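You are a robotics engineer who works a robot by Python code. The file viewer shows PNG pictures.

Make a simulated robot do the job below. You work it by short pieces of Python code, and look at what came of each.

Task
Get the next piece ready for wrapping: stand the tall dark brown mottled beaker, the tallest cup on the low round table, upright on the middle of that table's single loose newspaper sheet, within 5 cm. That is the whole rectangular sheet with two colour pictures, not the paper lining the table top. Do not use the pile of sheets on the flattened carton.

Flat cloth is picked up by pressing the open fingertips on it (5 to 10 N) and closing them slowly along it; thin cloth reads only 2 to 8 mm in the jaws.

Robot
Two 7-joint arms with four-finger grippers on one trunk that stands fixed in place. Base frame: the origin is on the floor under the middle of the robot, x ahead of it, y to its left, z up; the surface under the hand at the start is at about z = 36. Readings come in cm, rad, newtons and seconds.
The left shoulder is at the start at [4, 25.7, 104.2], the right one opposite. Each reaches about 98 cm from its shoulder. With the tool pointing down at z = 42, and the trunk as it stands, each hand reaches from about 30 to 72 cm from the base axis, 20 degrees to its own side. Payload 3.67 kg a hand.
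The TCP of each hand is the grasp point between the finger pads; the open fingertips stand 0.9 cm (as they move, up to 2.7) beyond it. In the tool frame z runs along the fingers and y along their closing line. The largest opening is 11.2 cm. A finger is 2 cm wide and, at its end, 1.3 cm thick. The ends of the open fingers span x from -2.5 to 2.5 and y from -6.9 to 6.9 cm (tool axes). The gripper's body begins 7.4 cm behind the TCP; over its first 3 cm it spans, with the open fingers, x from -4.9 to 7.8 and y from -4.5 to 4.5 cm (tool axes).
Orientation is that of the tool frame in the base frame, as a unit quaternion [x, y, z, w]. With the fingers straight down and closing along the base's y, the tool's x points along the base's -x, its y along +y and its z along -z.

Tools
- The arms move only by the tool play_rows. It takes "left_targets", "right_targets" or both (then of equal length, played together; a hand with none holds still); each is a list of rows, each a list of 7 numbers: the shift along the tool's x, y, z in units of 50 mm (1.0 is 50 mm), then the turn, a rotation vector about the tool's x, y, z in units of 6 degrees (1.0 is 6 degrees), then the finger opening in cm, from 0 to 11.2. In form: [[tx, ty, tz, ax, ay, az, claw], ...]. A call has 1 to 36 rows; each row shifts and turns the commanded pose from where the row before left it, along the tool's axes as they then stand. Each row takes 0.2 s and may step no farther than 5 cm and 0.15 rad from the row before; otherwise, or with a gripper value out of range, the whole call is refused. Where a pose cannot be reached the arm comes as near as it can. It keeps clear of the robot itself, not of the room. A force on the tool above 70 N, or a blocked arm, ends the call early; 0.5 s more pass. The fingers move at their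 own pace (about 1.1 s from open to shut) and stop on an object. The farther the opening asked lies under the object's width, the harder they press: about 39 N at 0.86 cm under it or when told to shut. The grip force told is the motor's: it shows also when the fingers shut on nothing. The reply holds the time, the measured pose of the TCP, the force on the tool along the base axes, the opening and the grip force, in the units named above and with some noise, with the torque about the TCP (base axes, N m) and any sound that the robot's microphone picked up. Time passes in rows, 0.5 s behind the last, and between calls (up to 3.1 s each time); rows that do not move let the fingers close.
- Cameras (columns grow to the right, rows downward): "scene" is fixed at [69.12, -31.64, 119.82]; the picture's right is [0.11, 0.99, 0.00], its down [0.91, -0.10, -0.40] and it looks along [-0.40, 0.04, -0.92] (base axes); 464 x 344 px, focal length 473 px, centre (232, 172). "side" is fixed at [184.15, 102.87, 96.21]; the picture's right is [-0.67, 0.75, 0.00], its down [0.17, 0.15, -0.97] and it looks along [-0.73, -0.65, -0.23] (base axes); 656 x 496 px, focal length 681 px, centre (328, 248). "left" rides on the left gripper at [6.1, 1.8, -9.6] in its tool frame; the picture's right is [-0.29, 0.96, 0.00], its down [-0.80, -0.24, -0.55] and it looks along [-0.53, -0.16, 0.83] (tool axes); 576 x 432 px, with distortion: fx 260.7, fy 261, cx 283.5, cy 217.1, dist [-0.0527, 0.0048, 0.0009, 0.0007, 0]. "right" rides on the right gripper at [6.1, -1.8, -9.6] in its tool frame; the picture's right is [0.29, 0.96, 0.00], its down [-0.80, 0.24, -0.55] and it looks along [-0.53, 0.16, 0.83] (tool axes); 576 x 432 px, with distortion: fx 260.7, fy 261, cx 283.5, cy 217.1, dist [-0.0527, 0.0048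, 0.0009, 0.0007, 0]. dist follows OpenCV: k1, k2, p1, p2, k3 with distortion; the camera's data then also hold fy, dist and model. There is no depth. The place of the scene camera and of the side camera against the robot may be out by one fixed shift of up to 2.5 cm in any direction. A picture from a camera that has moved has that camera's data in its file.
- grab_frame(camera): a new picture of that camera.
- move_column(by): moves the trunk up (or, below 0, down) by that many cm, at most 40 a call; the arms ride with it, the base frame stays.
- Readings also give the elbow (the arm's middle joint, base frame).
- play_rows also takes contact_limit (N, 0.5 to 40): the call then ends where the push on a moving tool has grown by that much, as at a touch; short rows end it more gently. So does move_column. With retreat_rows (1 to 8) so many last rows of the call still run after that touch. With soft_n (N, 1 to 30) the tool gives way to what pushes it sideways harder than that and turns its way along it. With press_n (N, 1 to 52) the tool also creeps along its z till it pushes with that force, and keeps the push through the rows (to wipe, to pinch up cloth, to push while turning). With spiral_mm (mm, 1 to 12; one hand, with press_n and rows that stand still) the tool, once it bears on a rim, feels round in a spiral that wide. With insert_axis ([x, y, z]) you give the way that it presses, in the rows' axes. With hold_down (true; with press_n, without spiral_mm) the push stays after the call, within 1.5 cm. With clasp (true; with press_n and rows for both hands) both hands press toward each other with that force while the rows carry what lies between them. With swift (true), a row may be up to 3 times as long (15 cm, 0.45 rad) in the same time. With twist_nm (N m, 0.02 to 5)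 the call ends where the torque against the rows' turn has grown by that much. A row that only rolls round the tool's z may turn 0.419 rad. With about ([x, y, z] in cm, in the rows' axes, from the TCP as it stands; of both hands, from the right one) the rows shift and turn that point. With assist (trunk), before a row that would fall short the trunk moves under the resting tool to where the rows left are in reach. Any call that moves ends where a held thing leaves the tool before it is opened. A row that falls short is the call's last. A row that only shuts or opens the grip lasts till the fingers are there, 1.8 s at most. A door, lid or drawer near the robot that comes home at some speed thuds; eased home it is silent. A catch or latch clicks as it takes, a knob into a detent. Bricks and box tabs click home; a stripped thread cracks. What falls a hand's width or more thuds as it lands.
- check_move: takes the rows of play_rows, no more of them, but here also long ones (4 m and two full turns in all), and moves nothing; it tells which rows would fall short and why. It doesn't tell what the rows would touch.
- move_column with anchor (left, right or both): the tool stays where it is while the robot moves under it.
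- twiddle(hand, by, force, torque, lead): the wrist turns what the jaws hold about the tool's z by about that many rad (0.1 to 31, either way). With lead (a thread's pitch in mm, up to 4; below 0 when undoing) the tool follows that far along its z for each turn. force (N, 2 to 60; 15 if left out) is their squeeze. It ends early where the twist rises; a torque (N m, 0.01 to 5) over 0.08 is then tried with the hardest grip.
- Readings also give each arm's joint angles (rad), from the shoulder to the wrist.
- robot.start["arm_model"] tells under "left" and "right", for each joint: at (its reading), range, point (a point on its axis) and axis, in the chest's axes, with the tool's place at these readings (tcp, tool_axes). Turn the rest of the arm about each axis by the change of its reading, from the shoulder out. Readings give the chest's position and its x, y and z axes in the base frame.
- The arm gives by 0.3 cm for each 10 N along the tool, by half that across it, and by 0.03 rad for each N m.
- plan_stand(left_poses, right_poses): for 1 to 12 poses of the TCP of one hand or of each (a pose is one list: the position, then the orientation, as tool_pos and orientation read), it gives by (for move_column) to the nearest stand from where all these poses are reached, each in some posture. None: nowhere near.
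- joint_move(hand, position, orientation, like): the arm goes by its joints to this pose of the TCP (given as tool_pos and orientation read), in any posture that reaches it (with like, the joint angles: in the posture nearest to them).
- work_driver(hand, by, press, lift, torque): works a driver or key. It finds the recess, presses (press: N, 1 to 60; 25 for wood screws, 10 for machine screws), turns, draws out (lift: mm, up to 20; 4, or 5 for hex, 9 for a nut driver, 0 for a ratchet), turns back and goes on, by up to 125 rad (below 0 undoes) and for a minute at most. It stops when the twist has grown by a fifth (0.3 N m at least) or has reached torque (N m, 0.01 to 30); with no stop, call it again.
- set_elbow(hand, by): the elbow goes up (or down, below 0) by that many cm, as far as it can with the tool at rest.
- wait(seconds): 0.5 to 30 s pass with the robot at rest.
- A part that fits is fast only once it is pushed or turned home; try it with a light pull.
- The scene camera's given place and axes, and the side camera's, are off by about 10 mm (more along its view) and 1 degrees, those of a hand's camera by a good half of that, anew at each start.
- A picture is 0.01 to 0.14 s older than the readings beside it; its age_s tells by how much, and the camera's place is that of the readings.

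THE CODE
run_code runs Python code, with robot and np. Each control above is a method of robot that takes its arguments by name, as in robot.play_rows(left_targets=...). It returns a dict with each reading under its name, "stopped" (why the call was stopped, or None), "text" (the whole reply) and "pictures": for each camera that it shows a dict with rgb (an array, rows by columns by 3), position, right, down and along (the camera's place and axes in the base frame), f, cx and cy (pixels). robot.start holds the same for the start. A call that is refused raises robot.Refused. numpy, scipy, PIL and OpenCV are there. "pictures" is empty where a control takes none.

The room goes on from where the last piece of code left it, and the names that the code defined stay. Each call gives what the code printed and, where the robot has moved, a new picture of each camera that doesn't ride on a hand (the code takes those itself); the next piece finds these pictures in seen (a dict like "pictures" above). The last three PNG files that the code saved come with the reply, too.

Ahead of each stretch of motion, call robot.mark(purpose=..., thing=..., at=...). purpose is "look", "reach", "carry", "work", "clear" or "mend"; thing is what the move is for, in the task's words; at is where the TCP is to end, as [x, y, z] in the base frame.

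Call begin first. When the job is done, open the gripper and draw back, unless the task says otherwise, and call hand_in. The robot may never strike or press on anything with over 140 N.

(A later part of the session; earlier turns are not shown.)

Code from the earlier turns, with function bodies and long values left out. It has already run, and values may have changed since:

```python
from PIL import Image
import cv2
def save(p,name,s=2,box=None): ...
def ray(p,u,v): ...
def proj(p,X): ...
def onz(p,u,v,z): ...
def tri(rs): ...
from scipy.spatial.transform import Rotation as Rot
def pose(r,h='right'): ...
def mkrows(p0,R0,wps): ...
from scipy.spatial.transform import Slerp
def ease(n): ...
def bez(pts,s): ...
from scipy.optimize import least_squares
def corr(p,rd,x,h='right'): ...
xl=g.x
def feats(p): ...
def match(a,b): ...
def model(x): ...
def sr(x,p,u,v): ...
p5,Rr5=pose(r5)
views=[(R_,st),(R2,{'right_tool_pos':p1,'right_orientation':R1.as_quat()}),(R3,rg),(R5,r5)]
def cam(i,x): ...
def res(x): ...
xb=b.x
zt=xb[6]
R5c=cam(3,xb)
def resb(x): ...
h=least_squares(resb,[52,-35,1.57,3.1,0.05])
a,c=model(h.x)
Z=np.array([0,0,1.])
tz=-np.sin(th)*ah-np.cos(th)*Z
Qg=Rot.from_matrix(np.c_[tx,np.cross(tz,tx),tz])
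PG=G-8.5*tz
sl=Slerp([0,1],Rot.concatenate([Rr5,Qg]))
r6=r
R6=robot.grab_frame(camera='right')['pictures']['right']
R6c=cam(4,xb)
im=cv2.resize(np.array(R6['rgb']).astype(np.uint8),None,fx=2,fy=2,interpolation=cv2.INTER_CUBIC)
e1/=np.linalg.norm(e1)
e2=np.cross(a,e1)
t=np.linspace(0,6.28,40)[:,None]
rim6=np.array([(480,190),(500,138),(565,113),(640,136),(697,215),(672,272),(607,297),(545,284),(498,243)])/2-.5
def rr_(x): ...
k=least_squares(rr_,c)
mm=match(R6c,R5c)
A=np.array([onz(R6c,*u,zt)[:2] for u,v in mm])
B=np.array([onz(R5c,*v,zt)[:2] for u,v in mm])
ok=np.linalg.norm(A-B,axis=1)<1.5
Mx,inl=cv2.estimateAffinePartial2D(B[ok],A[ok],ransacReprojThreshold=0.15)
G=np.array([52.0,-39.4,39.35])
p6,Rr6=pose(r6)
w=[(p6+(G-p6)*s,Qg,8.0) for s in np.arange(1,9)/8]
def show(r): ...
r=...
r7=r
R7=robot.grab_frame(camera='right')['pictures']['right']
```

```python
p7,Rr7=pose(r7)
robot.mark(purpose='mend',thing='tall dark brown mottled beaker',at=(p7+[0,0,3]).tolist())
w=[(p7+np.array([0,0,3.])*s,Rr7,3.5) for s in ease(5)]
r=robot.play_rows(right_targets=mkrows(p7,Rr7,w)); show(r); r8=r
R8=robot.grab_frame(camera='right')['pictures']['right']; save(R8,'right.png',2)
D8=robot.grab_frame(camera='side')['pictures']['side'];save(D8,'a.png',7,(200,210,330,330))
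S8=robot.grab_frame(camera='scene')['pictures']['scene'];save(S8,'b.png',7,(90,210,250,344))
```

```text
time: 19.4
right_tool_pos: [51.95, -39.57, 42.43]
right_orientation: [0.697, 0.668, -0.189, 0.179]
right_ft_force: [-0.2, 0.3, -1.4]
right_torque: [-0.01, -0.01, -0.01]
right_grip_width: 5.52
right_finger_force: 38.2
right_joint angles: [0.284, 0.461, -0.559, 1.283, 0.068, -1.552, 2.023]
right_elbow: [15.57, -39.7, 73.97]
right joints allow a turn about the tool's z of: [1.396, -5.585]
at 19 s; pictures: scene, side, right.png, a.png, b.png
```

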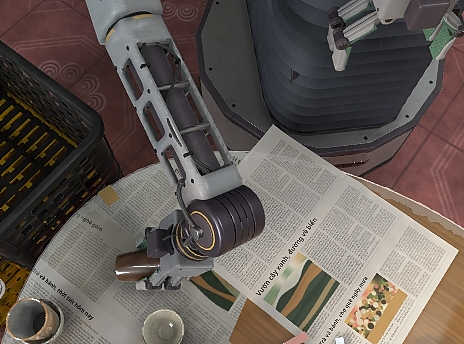

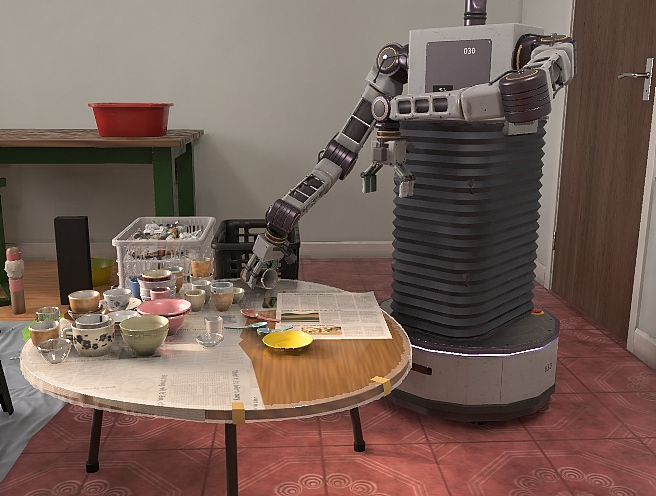

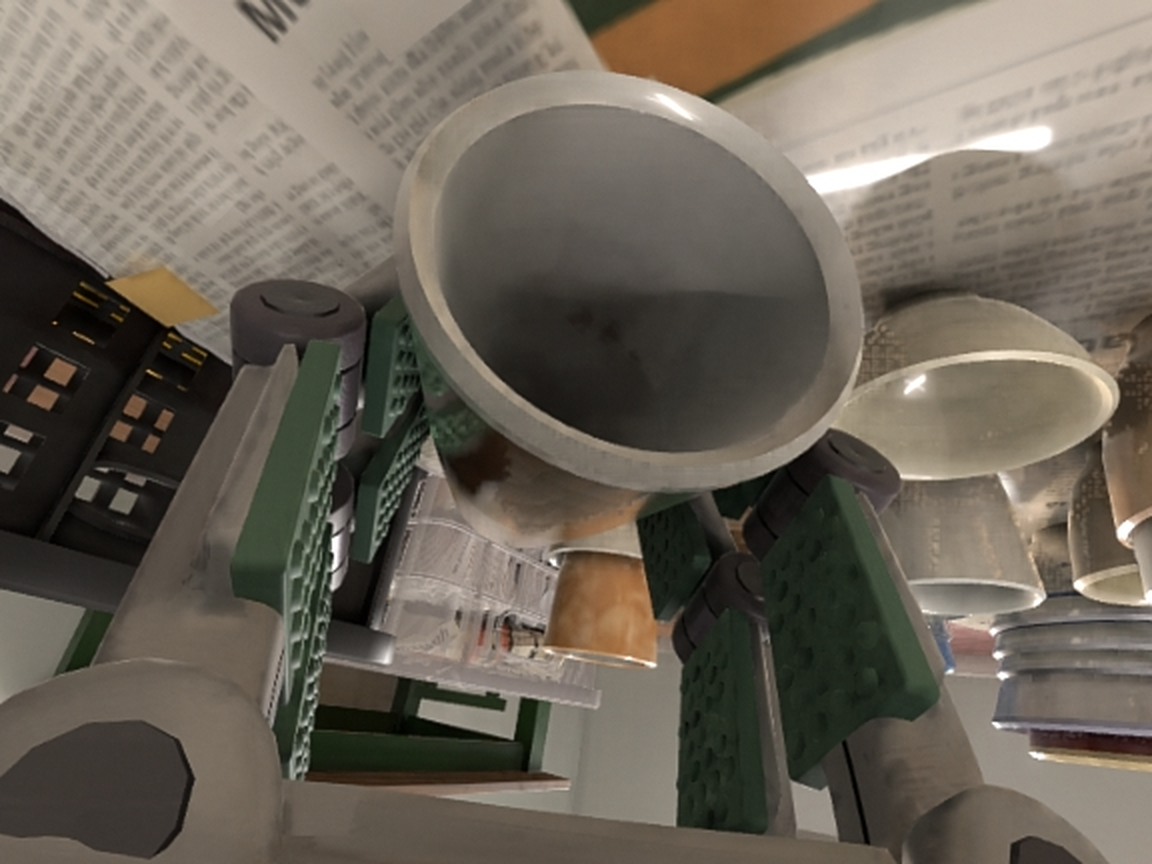

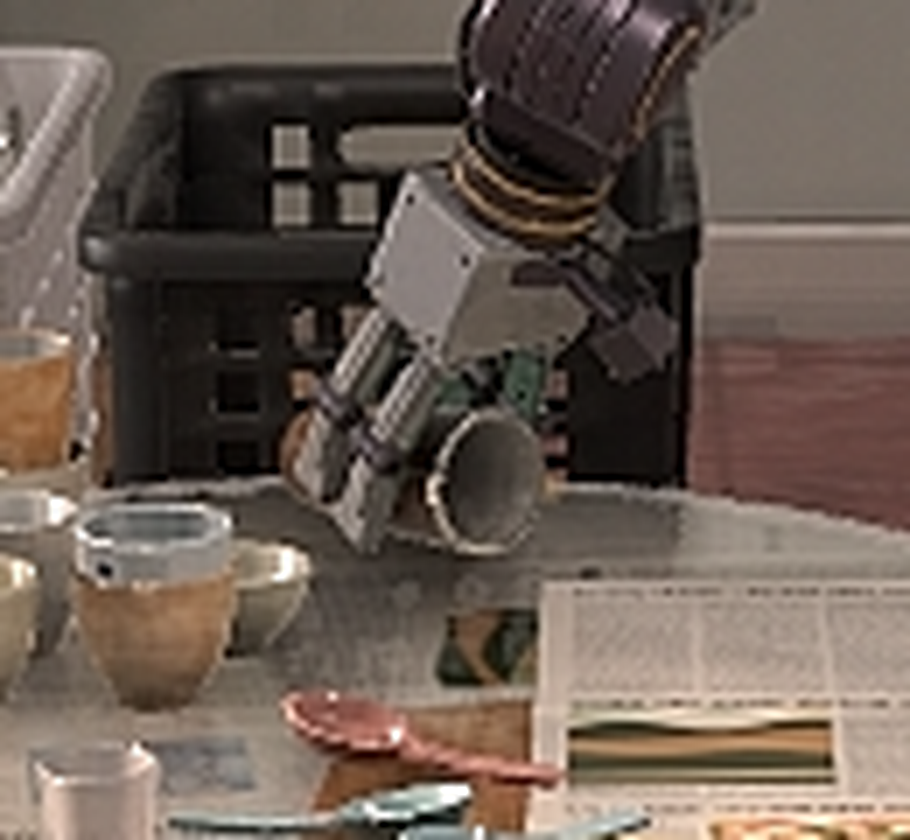

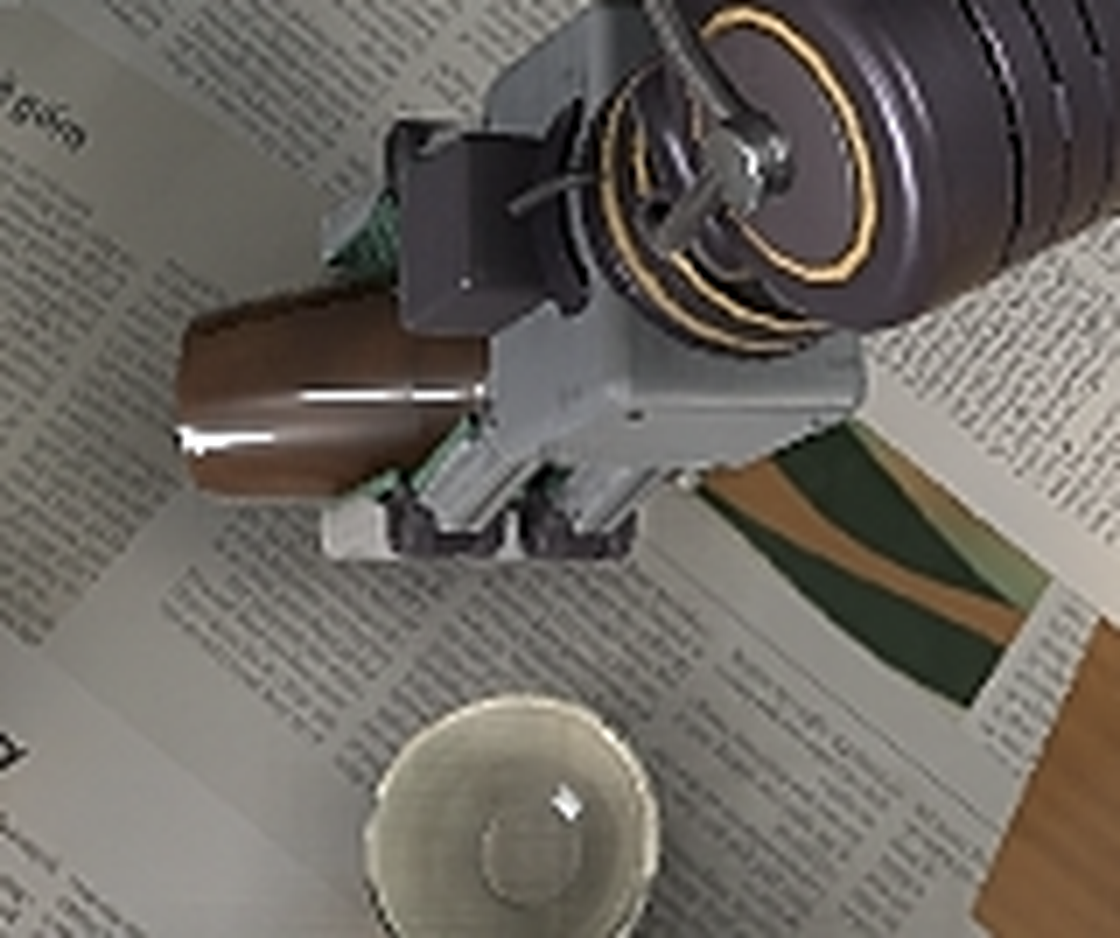

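```python
views.append((R8,r8)); R8c=cam(5,xb); p8,Rr8=pose(r8)
def tray(C,p,R,u,v):
    o,d=ray(C,u/2-.5,v/2-.5); return R.inv().apply(o-p),R.inv().apply(d)
inner=[(437,240),(452,170),(500,123),(580,104),(660,117),(740,160),(800,225),(830,310),(810,385),(750,437),(680,452),(600,440),(520,398),(465,330)]
outer=[(394,235),(580,71),(864,320),(680,491),(445,385),(820,435),(440,122),(770,138)]
a0=Rr7.inv().apply(a); c0=Rr7.inv().apply(np.array([52.1,-34.7,38.9])-p7); print(a0,c0)
def ax(x): return np.array([np.cos(x[3])*np.cos(x[4]),np.sin(x[4]),-np.sin(x[3])*np.cos(x[4])])
def rf(x):
    A=ax(x);o_=[]
    for pts,rad,s in((inner,x[5],-0.2),(outer,3.08,-0.3)):
        for u,v in pts:
            o,d=tray(R8c,p8,Rr8,u,v); cc=x[:3]+s*A; X=o+d*((cc-o)@A)/(d@A); o_.append(np.linalg.norm(X-cc)-rad)
    return o_
k=least_squares(rf,[*c0,0.6,0,2.6]); print(k.x,np.degrees(k.x[3:5]),np.abs(k.fun).max())
at,ct=ax(k.x),k.x[:3]
im=cv2.resize(np.array(R8['rgb']).astype(np.uint8),None,fx=2,fy=2,interpolation=cv2.INTER_CUBIC)
e1=np.cross(at,[0,1,0]); e1/=np.linalg.norm(e1); e2=np.cross(at,e1)
for s,q in((-.3,3.08),(-6.1,2.72),(-10.8,2.1)):
    for u,v in proj(R8c,p8+Rr8.apply(ct+s*at+q*(np.cos(t)*e1+np.sin(t)*e2))): cv2.circle(im,(int(2*u+1),int(2*v+1)),1,(0,255,255),-1)
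Image.fromarray(im).save('a.png')
```

```text
[ 0.831 -0.003 -0.557] [ 4.383 -0.123 -1.814]
[ 4.252  0.068 -1.883  0.669 -0.032  2.485] [38.348 -1.859] 0.16546371336921162
at 19 s; pictures: a.png
```

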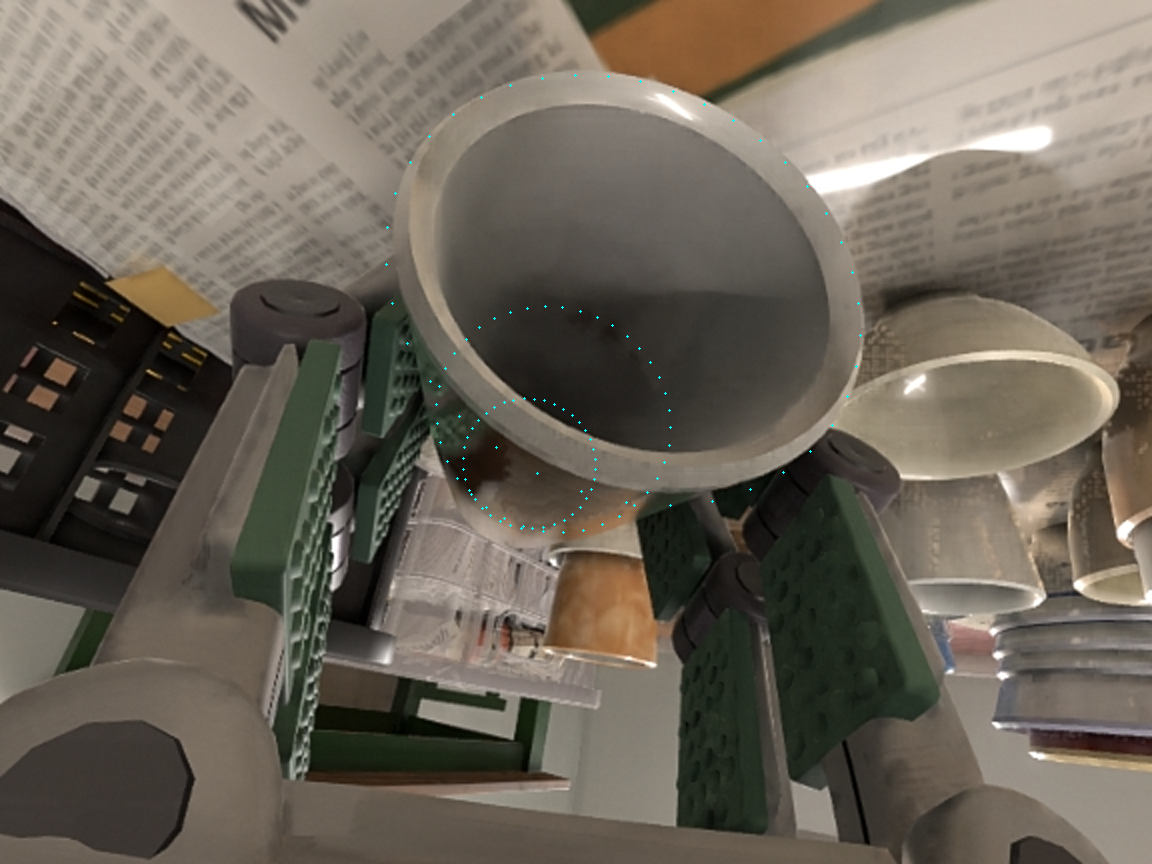

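```python
at=np.array([np.cos(np.radians(35.3)),0,-np.sin(np.radians(35.3))]); ct=np.array([4.27,0,-1.85]); H=11.3; bt=ct-H*at
aw=Rr8.apply(at); n=np.cross(aw,Z); Qf=Rot.from_rotvec(n/np.linalg.norm(n)*np.arccos(aw@Z))*Rr8
MID=np.array([51.2,-12.4,35.9])
F=MID-Qf.apply(bt); E=F+[0,0,2.2]
sl=Slerp([0,1],Rot.concatenate([Rr8,Qf]))
w=[(bez([p8,p8+[0,5,4],E+[0,-4,2.5],E],s),sl(s),3.5) for s in ease(24)]
low=[(q+Rq.apply(bt))[2]-2.1*np.sqrt(max(0,1-Rq.apply(at)[2]**2)) for q,Rq,_ in w]; print(F,np.round(low,1))
rows=mkrows(p8,Rr8,w); ck=robot.check_move(right_targets=rows)['text']; print(ck)
if 'every row is in reach' in ck and min(low)>37.8:
    robot.mark(purpose='carry',thing='tall dark brown mottled beaker',at=F.tolist())
    r=robot.play_rows(right_targets=rows); show(r); r9=r
    R9=robot.grab_frame(camera='right')['pictures']['right']; save(R9,'right.png',2)
    D9=robot.grab_frame(camera='side')['pictures']['side'];save(D9,'a.png',9,(260,220,380,340))
    L9=robot.grab_frame(camera='left')['pictures']['left'];save(L9,'left.png',2)
```

```text
[ 51.161 -13.357  42.646] [38.8 38.8 38.9 38.9 39.  39.  39.1 39.1 39.1 39.1 39.1 39.  39.  38.9
 38.8 38.7 38.6 38.5 38.4 38.3 38.2 38.2 38.1 38.1]
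every row is in reach
time: 24.5
right_tool_pos: [51.06, -13.28, 44.76]
right_orientation: [0.639, 0.615, 0.334, -0.319]
right_ft_force: [0.3, -0.3, -2.1]
right_torque: [-0.02, 0.01, 0.02]
right_grip_width: 5.52
right_finger_force: 38.3
right_joint angles: [0.136, 0.178, -0.093, 1.213, 1.175, -1.384, 1.408]
right_elbow: [11.98, -31.55, 69.91]
right joints allow a turn about the tool's z of: [1.571, -4.363]
at 25 s; pictures: scene, side, right.png, a.png, left.png
```

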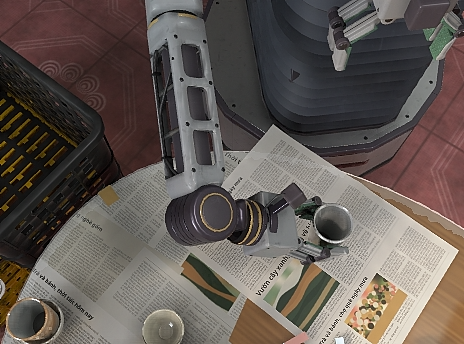

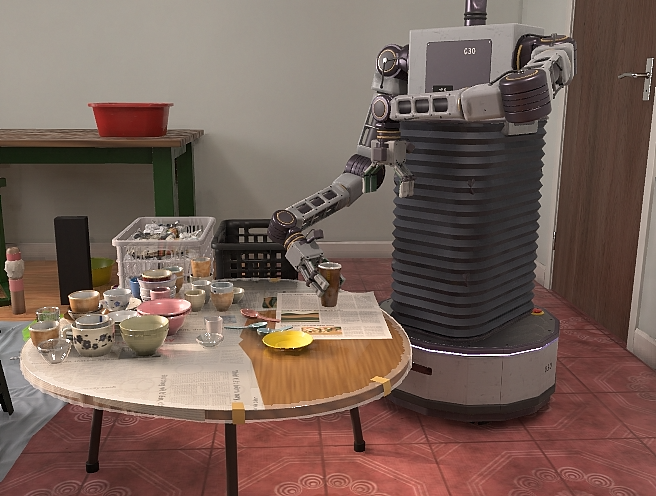

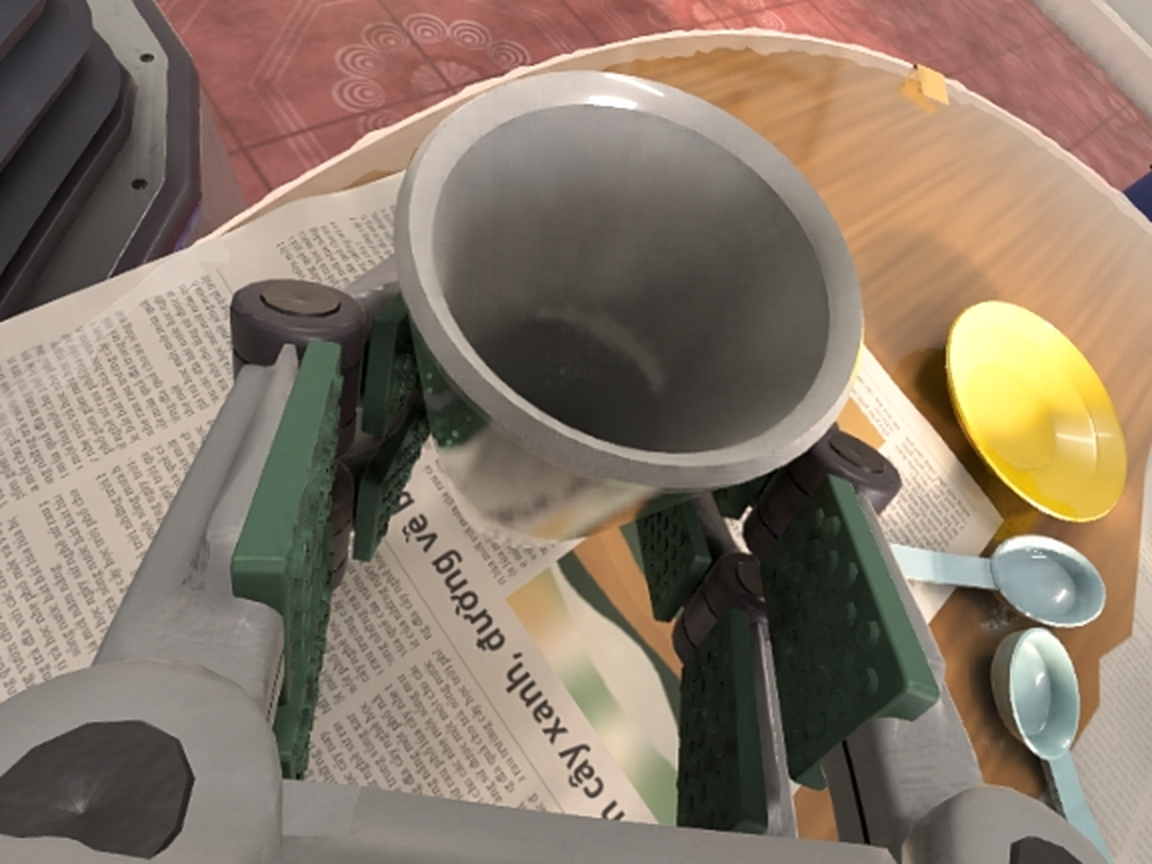

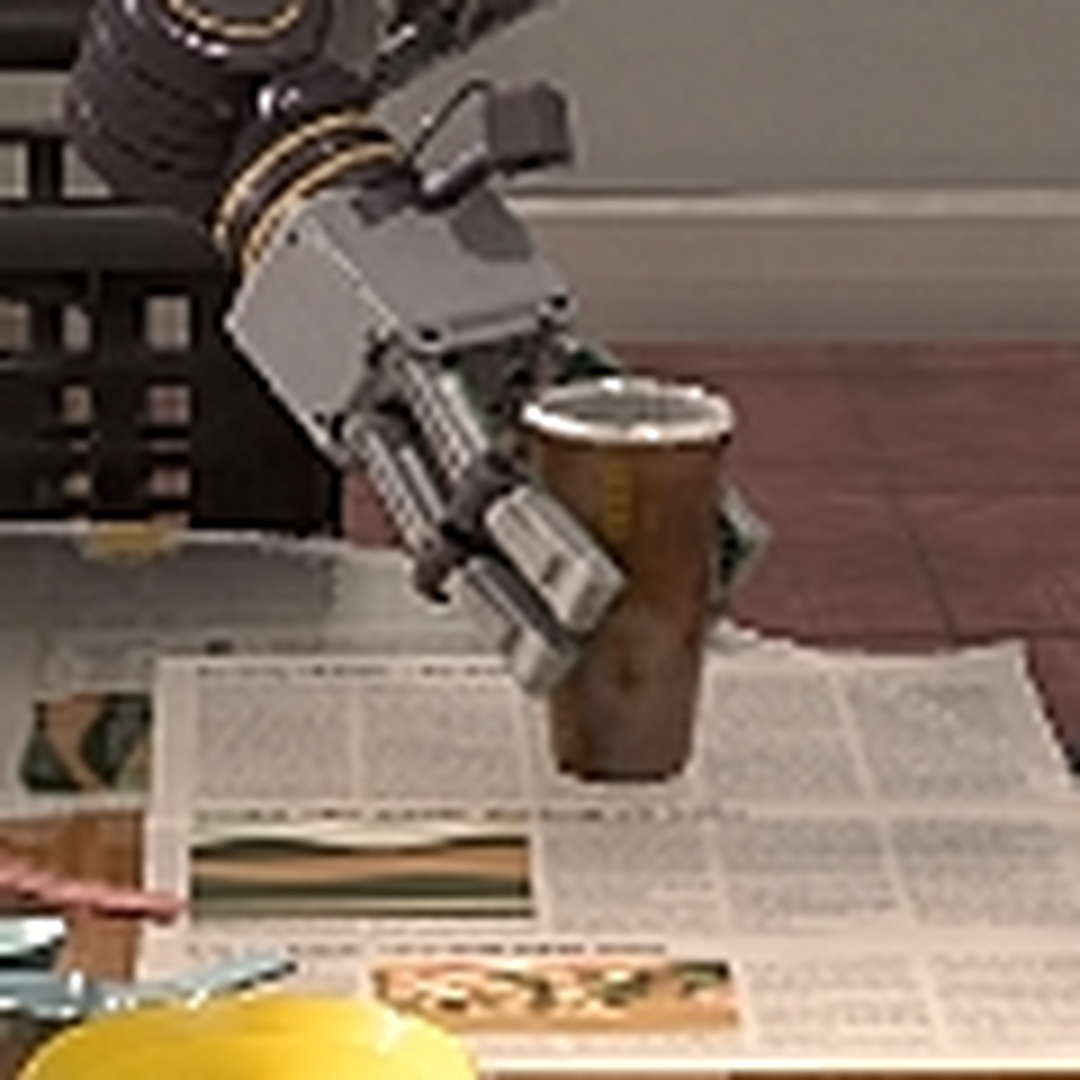

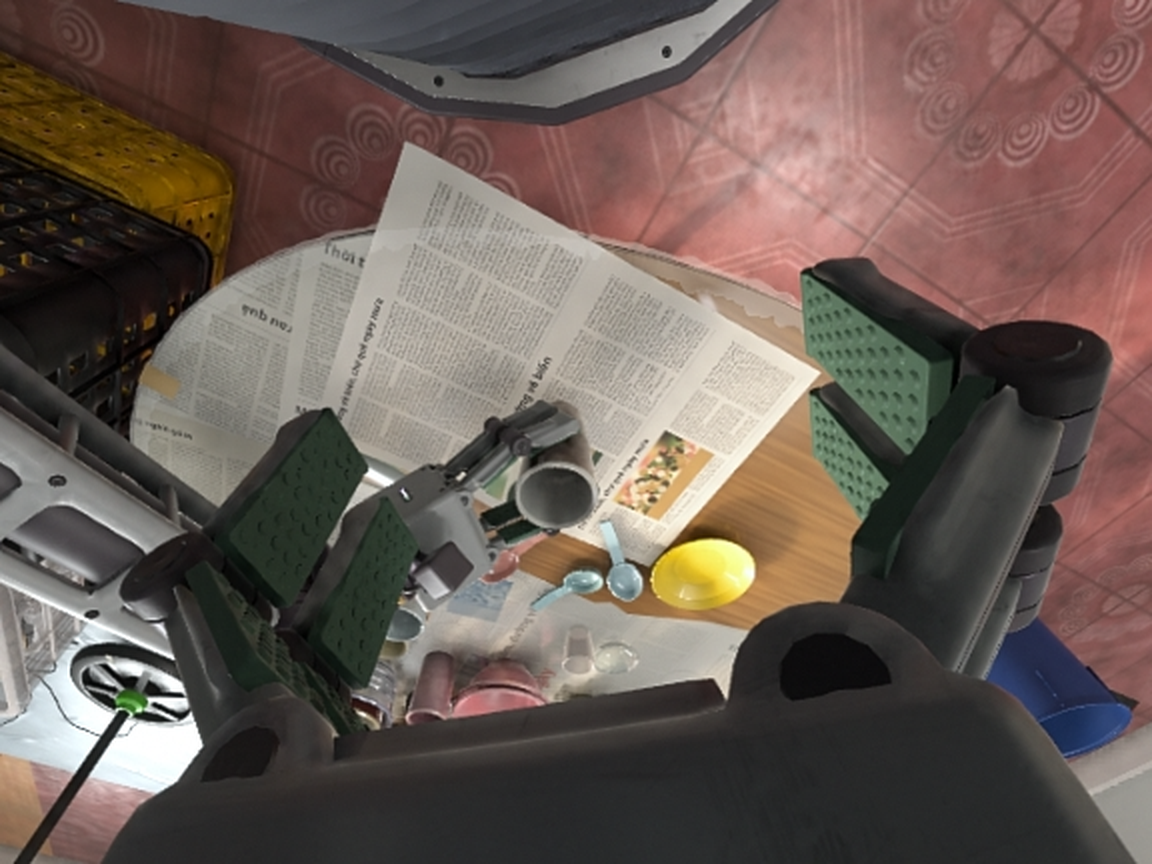

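```python
p9,Rr9=pose(r9)
Qf2=Rot.from_euler('x',1.0,degrees=True)*Rr9
sl=Slerp([0,1],Rot.concatenate([Rr9,Qf2]))
dz=np.r_[0.4,0.8,1.2,np.arange(1.4,3.3,0.2)]
w=[(p9-[0,0,d],sl(min(1,d/1.2)),3.5) for d in dz]
robot.mark(purpose='carry',thing='tall dark brown mottled beaker',at=F.tolist())
r=robot.play_rows(right_targets=mkrows(p9,Rr9,w),contact_limit=3); show(r); r10=r
R10=robot.grab_frame(camera='right')['pictures']['right']; save(R10,'right.png',2)
save(robot.grab_frame(camera='side')['pictures']['side'],'a.png',9,(260,220,380,340))
```

```text
time: 27.4
right_tool_pos: [51.05, -13.27, 42.36]
right_orientation: [0.637, 0.614, 0.336, -0.323]
right_ft_force: [0.9, 0.2, -1.8]
right_torque: [-0.01, 0.01, 0.0]
right_grip_width: 5.52
right_finger_force: 38.0
right_joint angles: [0.169, 0.164, -0.089, 1.1, 1.187, -1.36, 1.332]
right_elbow: [12.82, -30.96, 70.1]
right joints allow a turn about the tool's z of: [1.745, -4.363]
stopped in row 12 (right hand): the force on the tool changed by as much as was asked; the commanded pose now lies on the row's line, as far along as the tool got
at 27 s; pictures: scene, side, right.png, a.png
```

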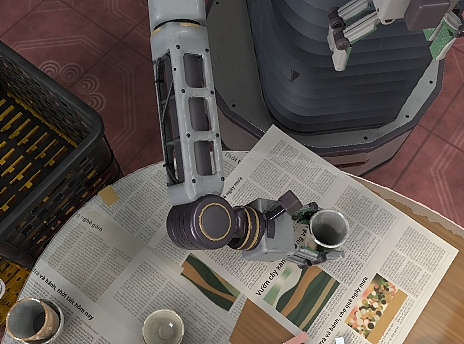

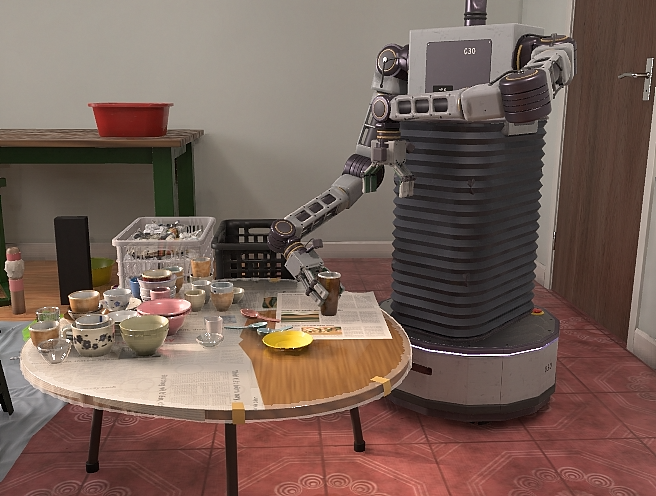

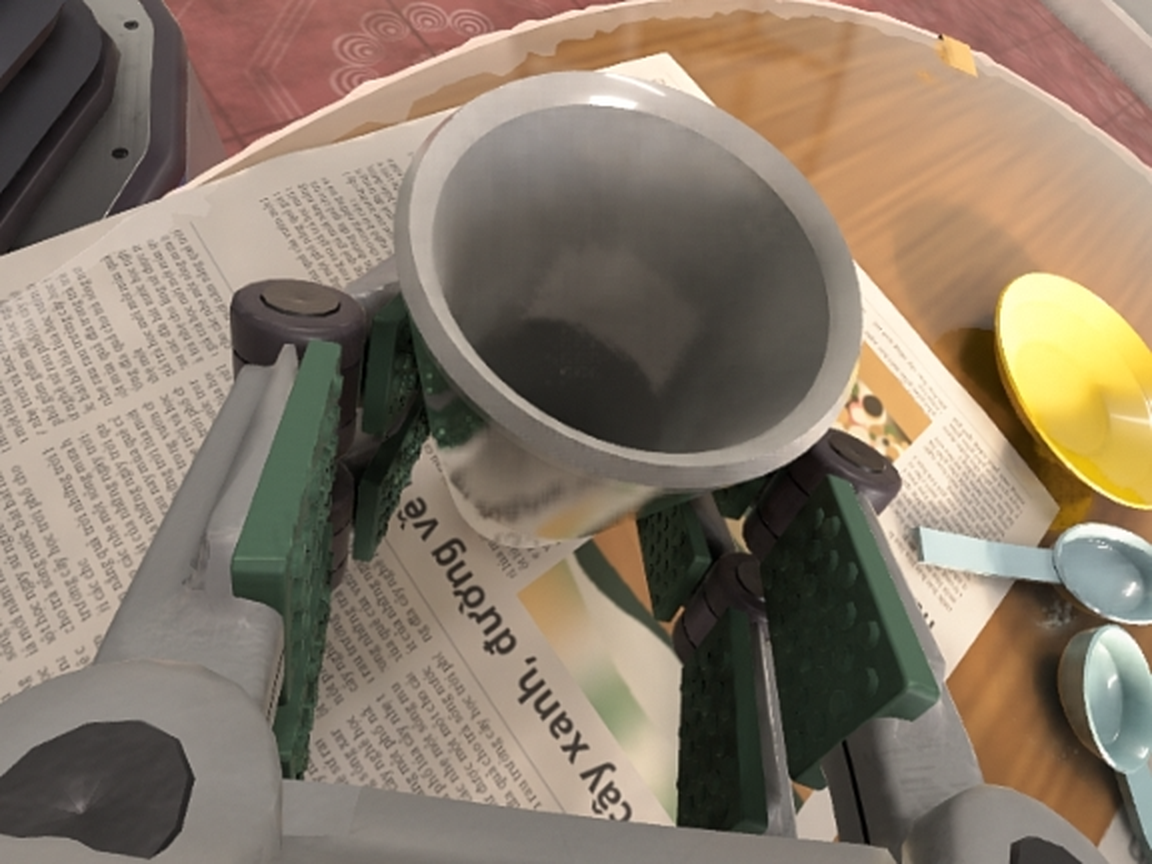

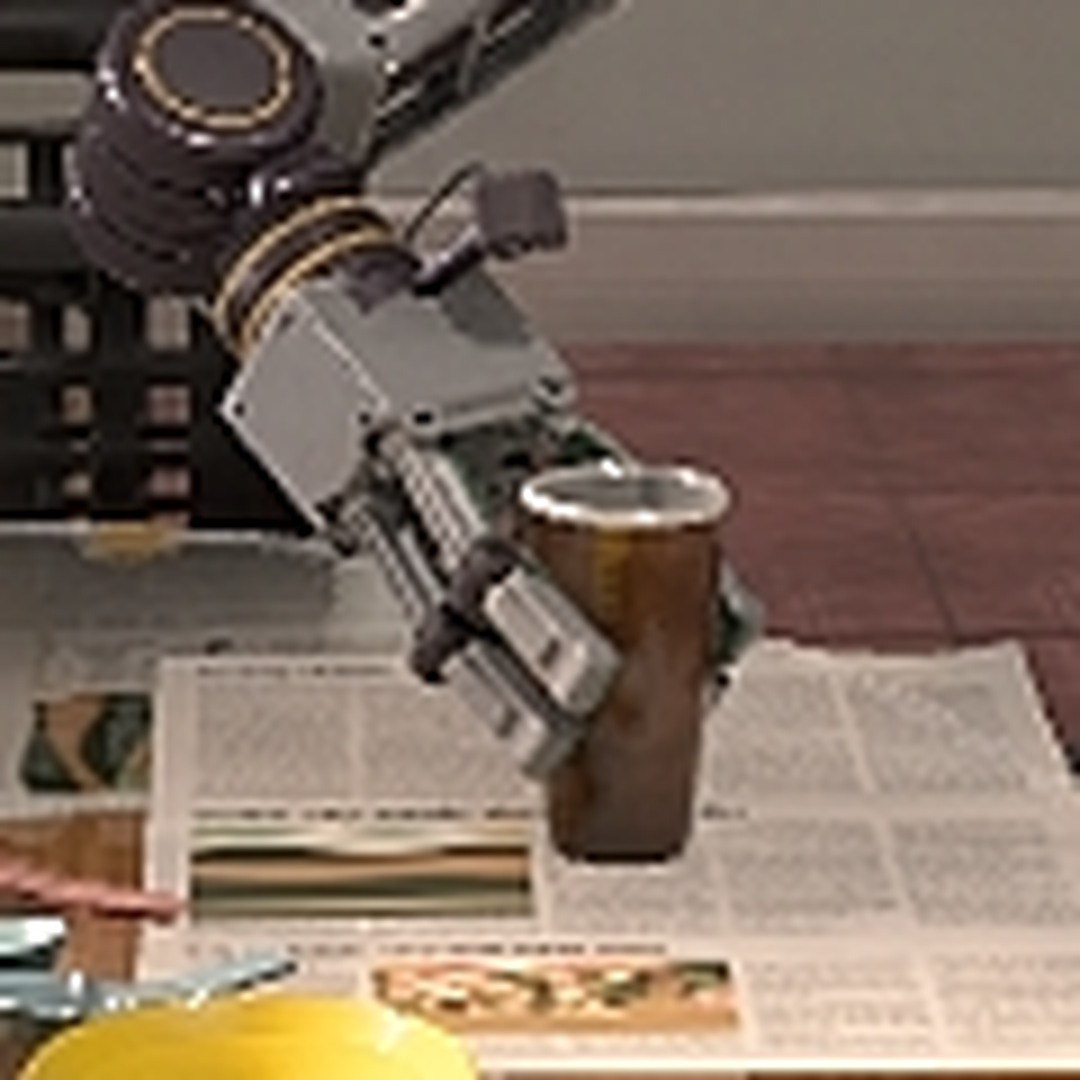

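```python
p10,Rr10=pose(r10)
q=p10-[0,0,0.08]; back=Rr10.apply([0,0,-1.])
END=q+11*back+[0,0,5]
robot.mark(purpose='clear',thing='tall dark brown mottled beaker',at=END.tolist())
w=[(q,Rr10,5.2),(q,Rr10,6.2),(q,Rr10,10.0),(q,Rr10,10.0)]+[(bez([q,q+8*back,END],s),Rr10,10.0) for s in ease(10)]
r=robot.play_rows(right_targets=mkrows(p10,Rr10,w)); show(r); r11=r
R11=robot.grab_frame(camera='right')['pictures']['right']; save(R11,'right.png',2)
D11=robot.grab_frame(camera='side')['pictures']['side'];save(D11,'a.png',5,(120,220,420,370))
L11=robot.grab_frame(camera='left')['pictures']['left'];save(L11,'left.png',2)
```

```text
time: 31.2
right_tool_pos: [50.69, -22.55, 53.42]
right_orientation: [0.638, 0.612, 0.336, -0.325]
right_ft_force: [-0.4, 0.6, 0.3]
right_torque: [0.0, -0.02, 0.0]
right_grip_width: 9.95
right_finger_force: 0.1
right_joint angles: [0.089, 0.314, 0.031, 1.419, 1.281, -1.574, 1.511]
right_elbow: [10.33, -36.58, 71.2]
right joints allow a turn about the tool's z of: [1.571, -4.538]
at 31 s; pictures: scene, side, right.png, a.png, left.png
```

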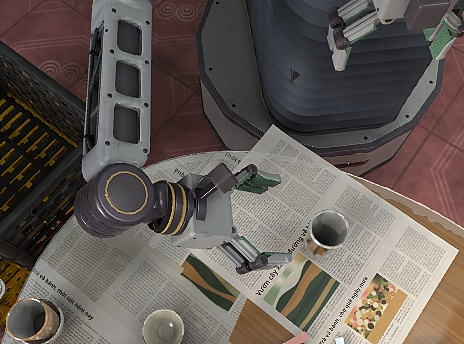

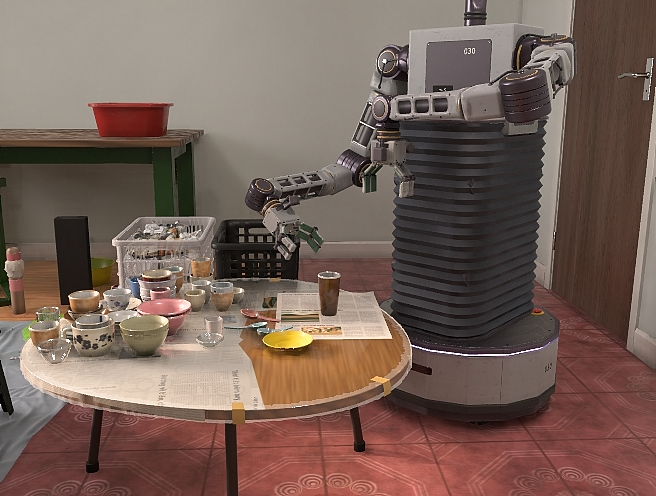

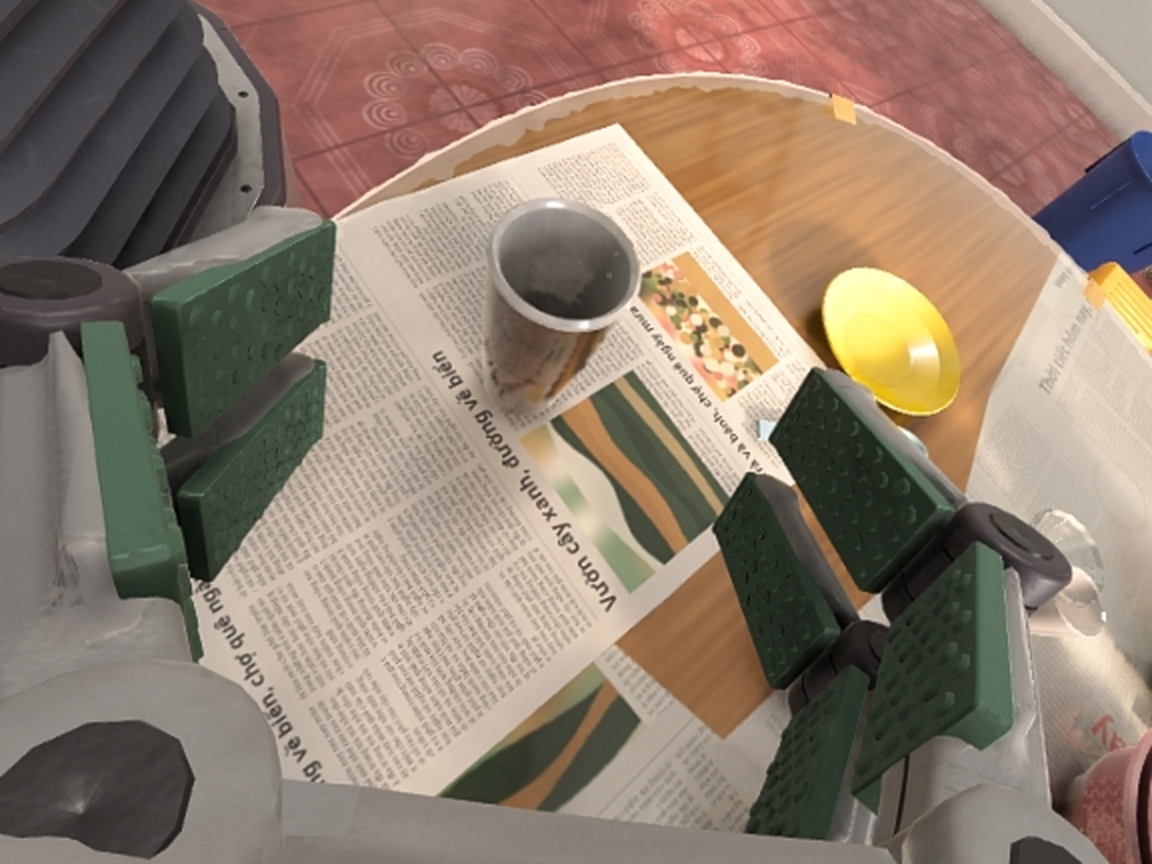

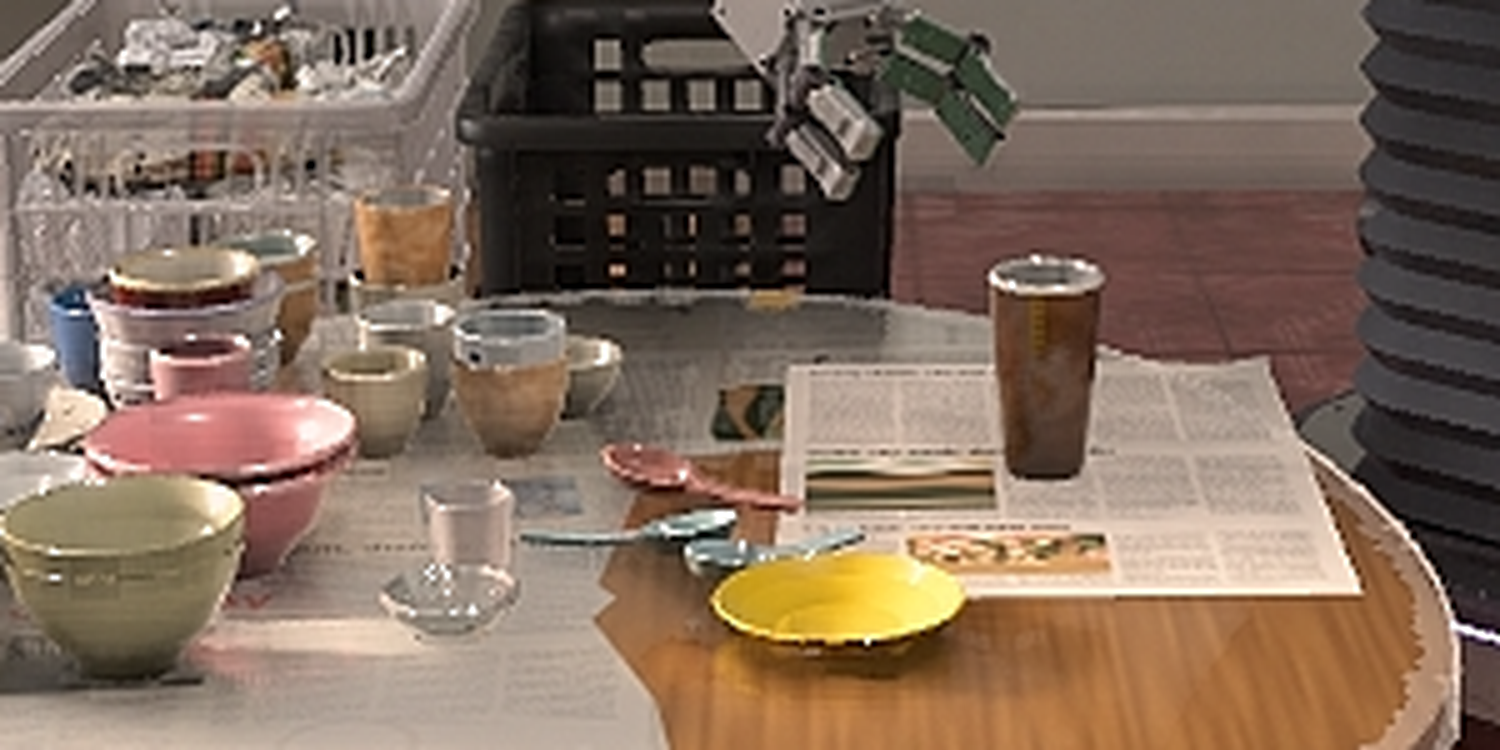

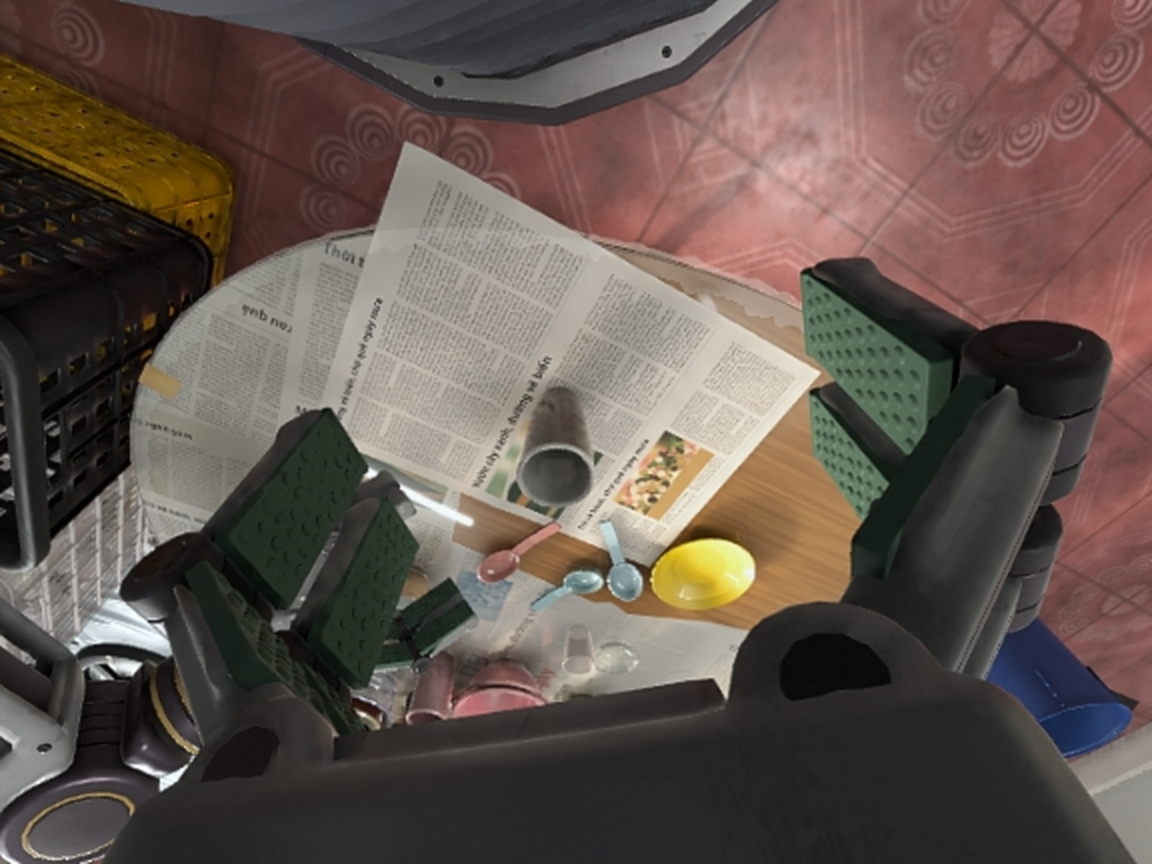

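```python
Lc=corr(L11,r11,xl,'left')
m=(onz(Lc,203,71,35.7)+onz(Lc,325.5,283,35.7))/2; b_=onz(Lc,556/2,476/2,46.8); print(m,b_,np.linalg.norm((m-b_)[:2]))
Sx=seen['scene']; m=(onz(Sx,459,250.3,35.7)+onz(Sx,175.7,240,35.7))/2; b_=onz(Sx,329,228.5,46.8); print(m,b_,np.linalg.norm((m-b_)[:2]))
```

```text
[ 51.537 -12.319  35.7  ] [ 51.494 -12.292  46.8  ] 0.05164557603287418
[ 48.637 -13.886  35.7  ] [ 48.867 -13.781  46.8  ] 0.2534678385045514
at 31 s; pictures: none, as the robot has not moved
```

Request:
hand_in()

```text
Handed in.
```

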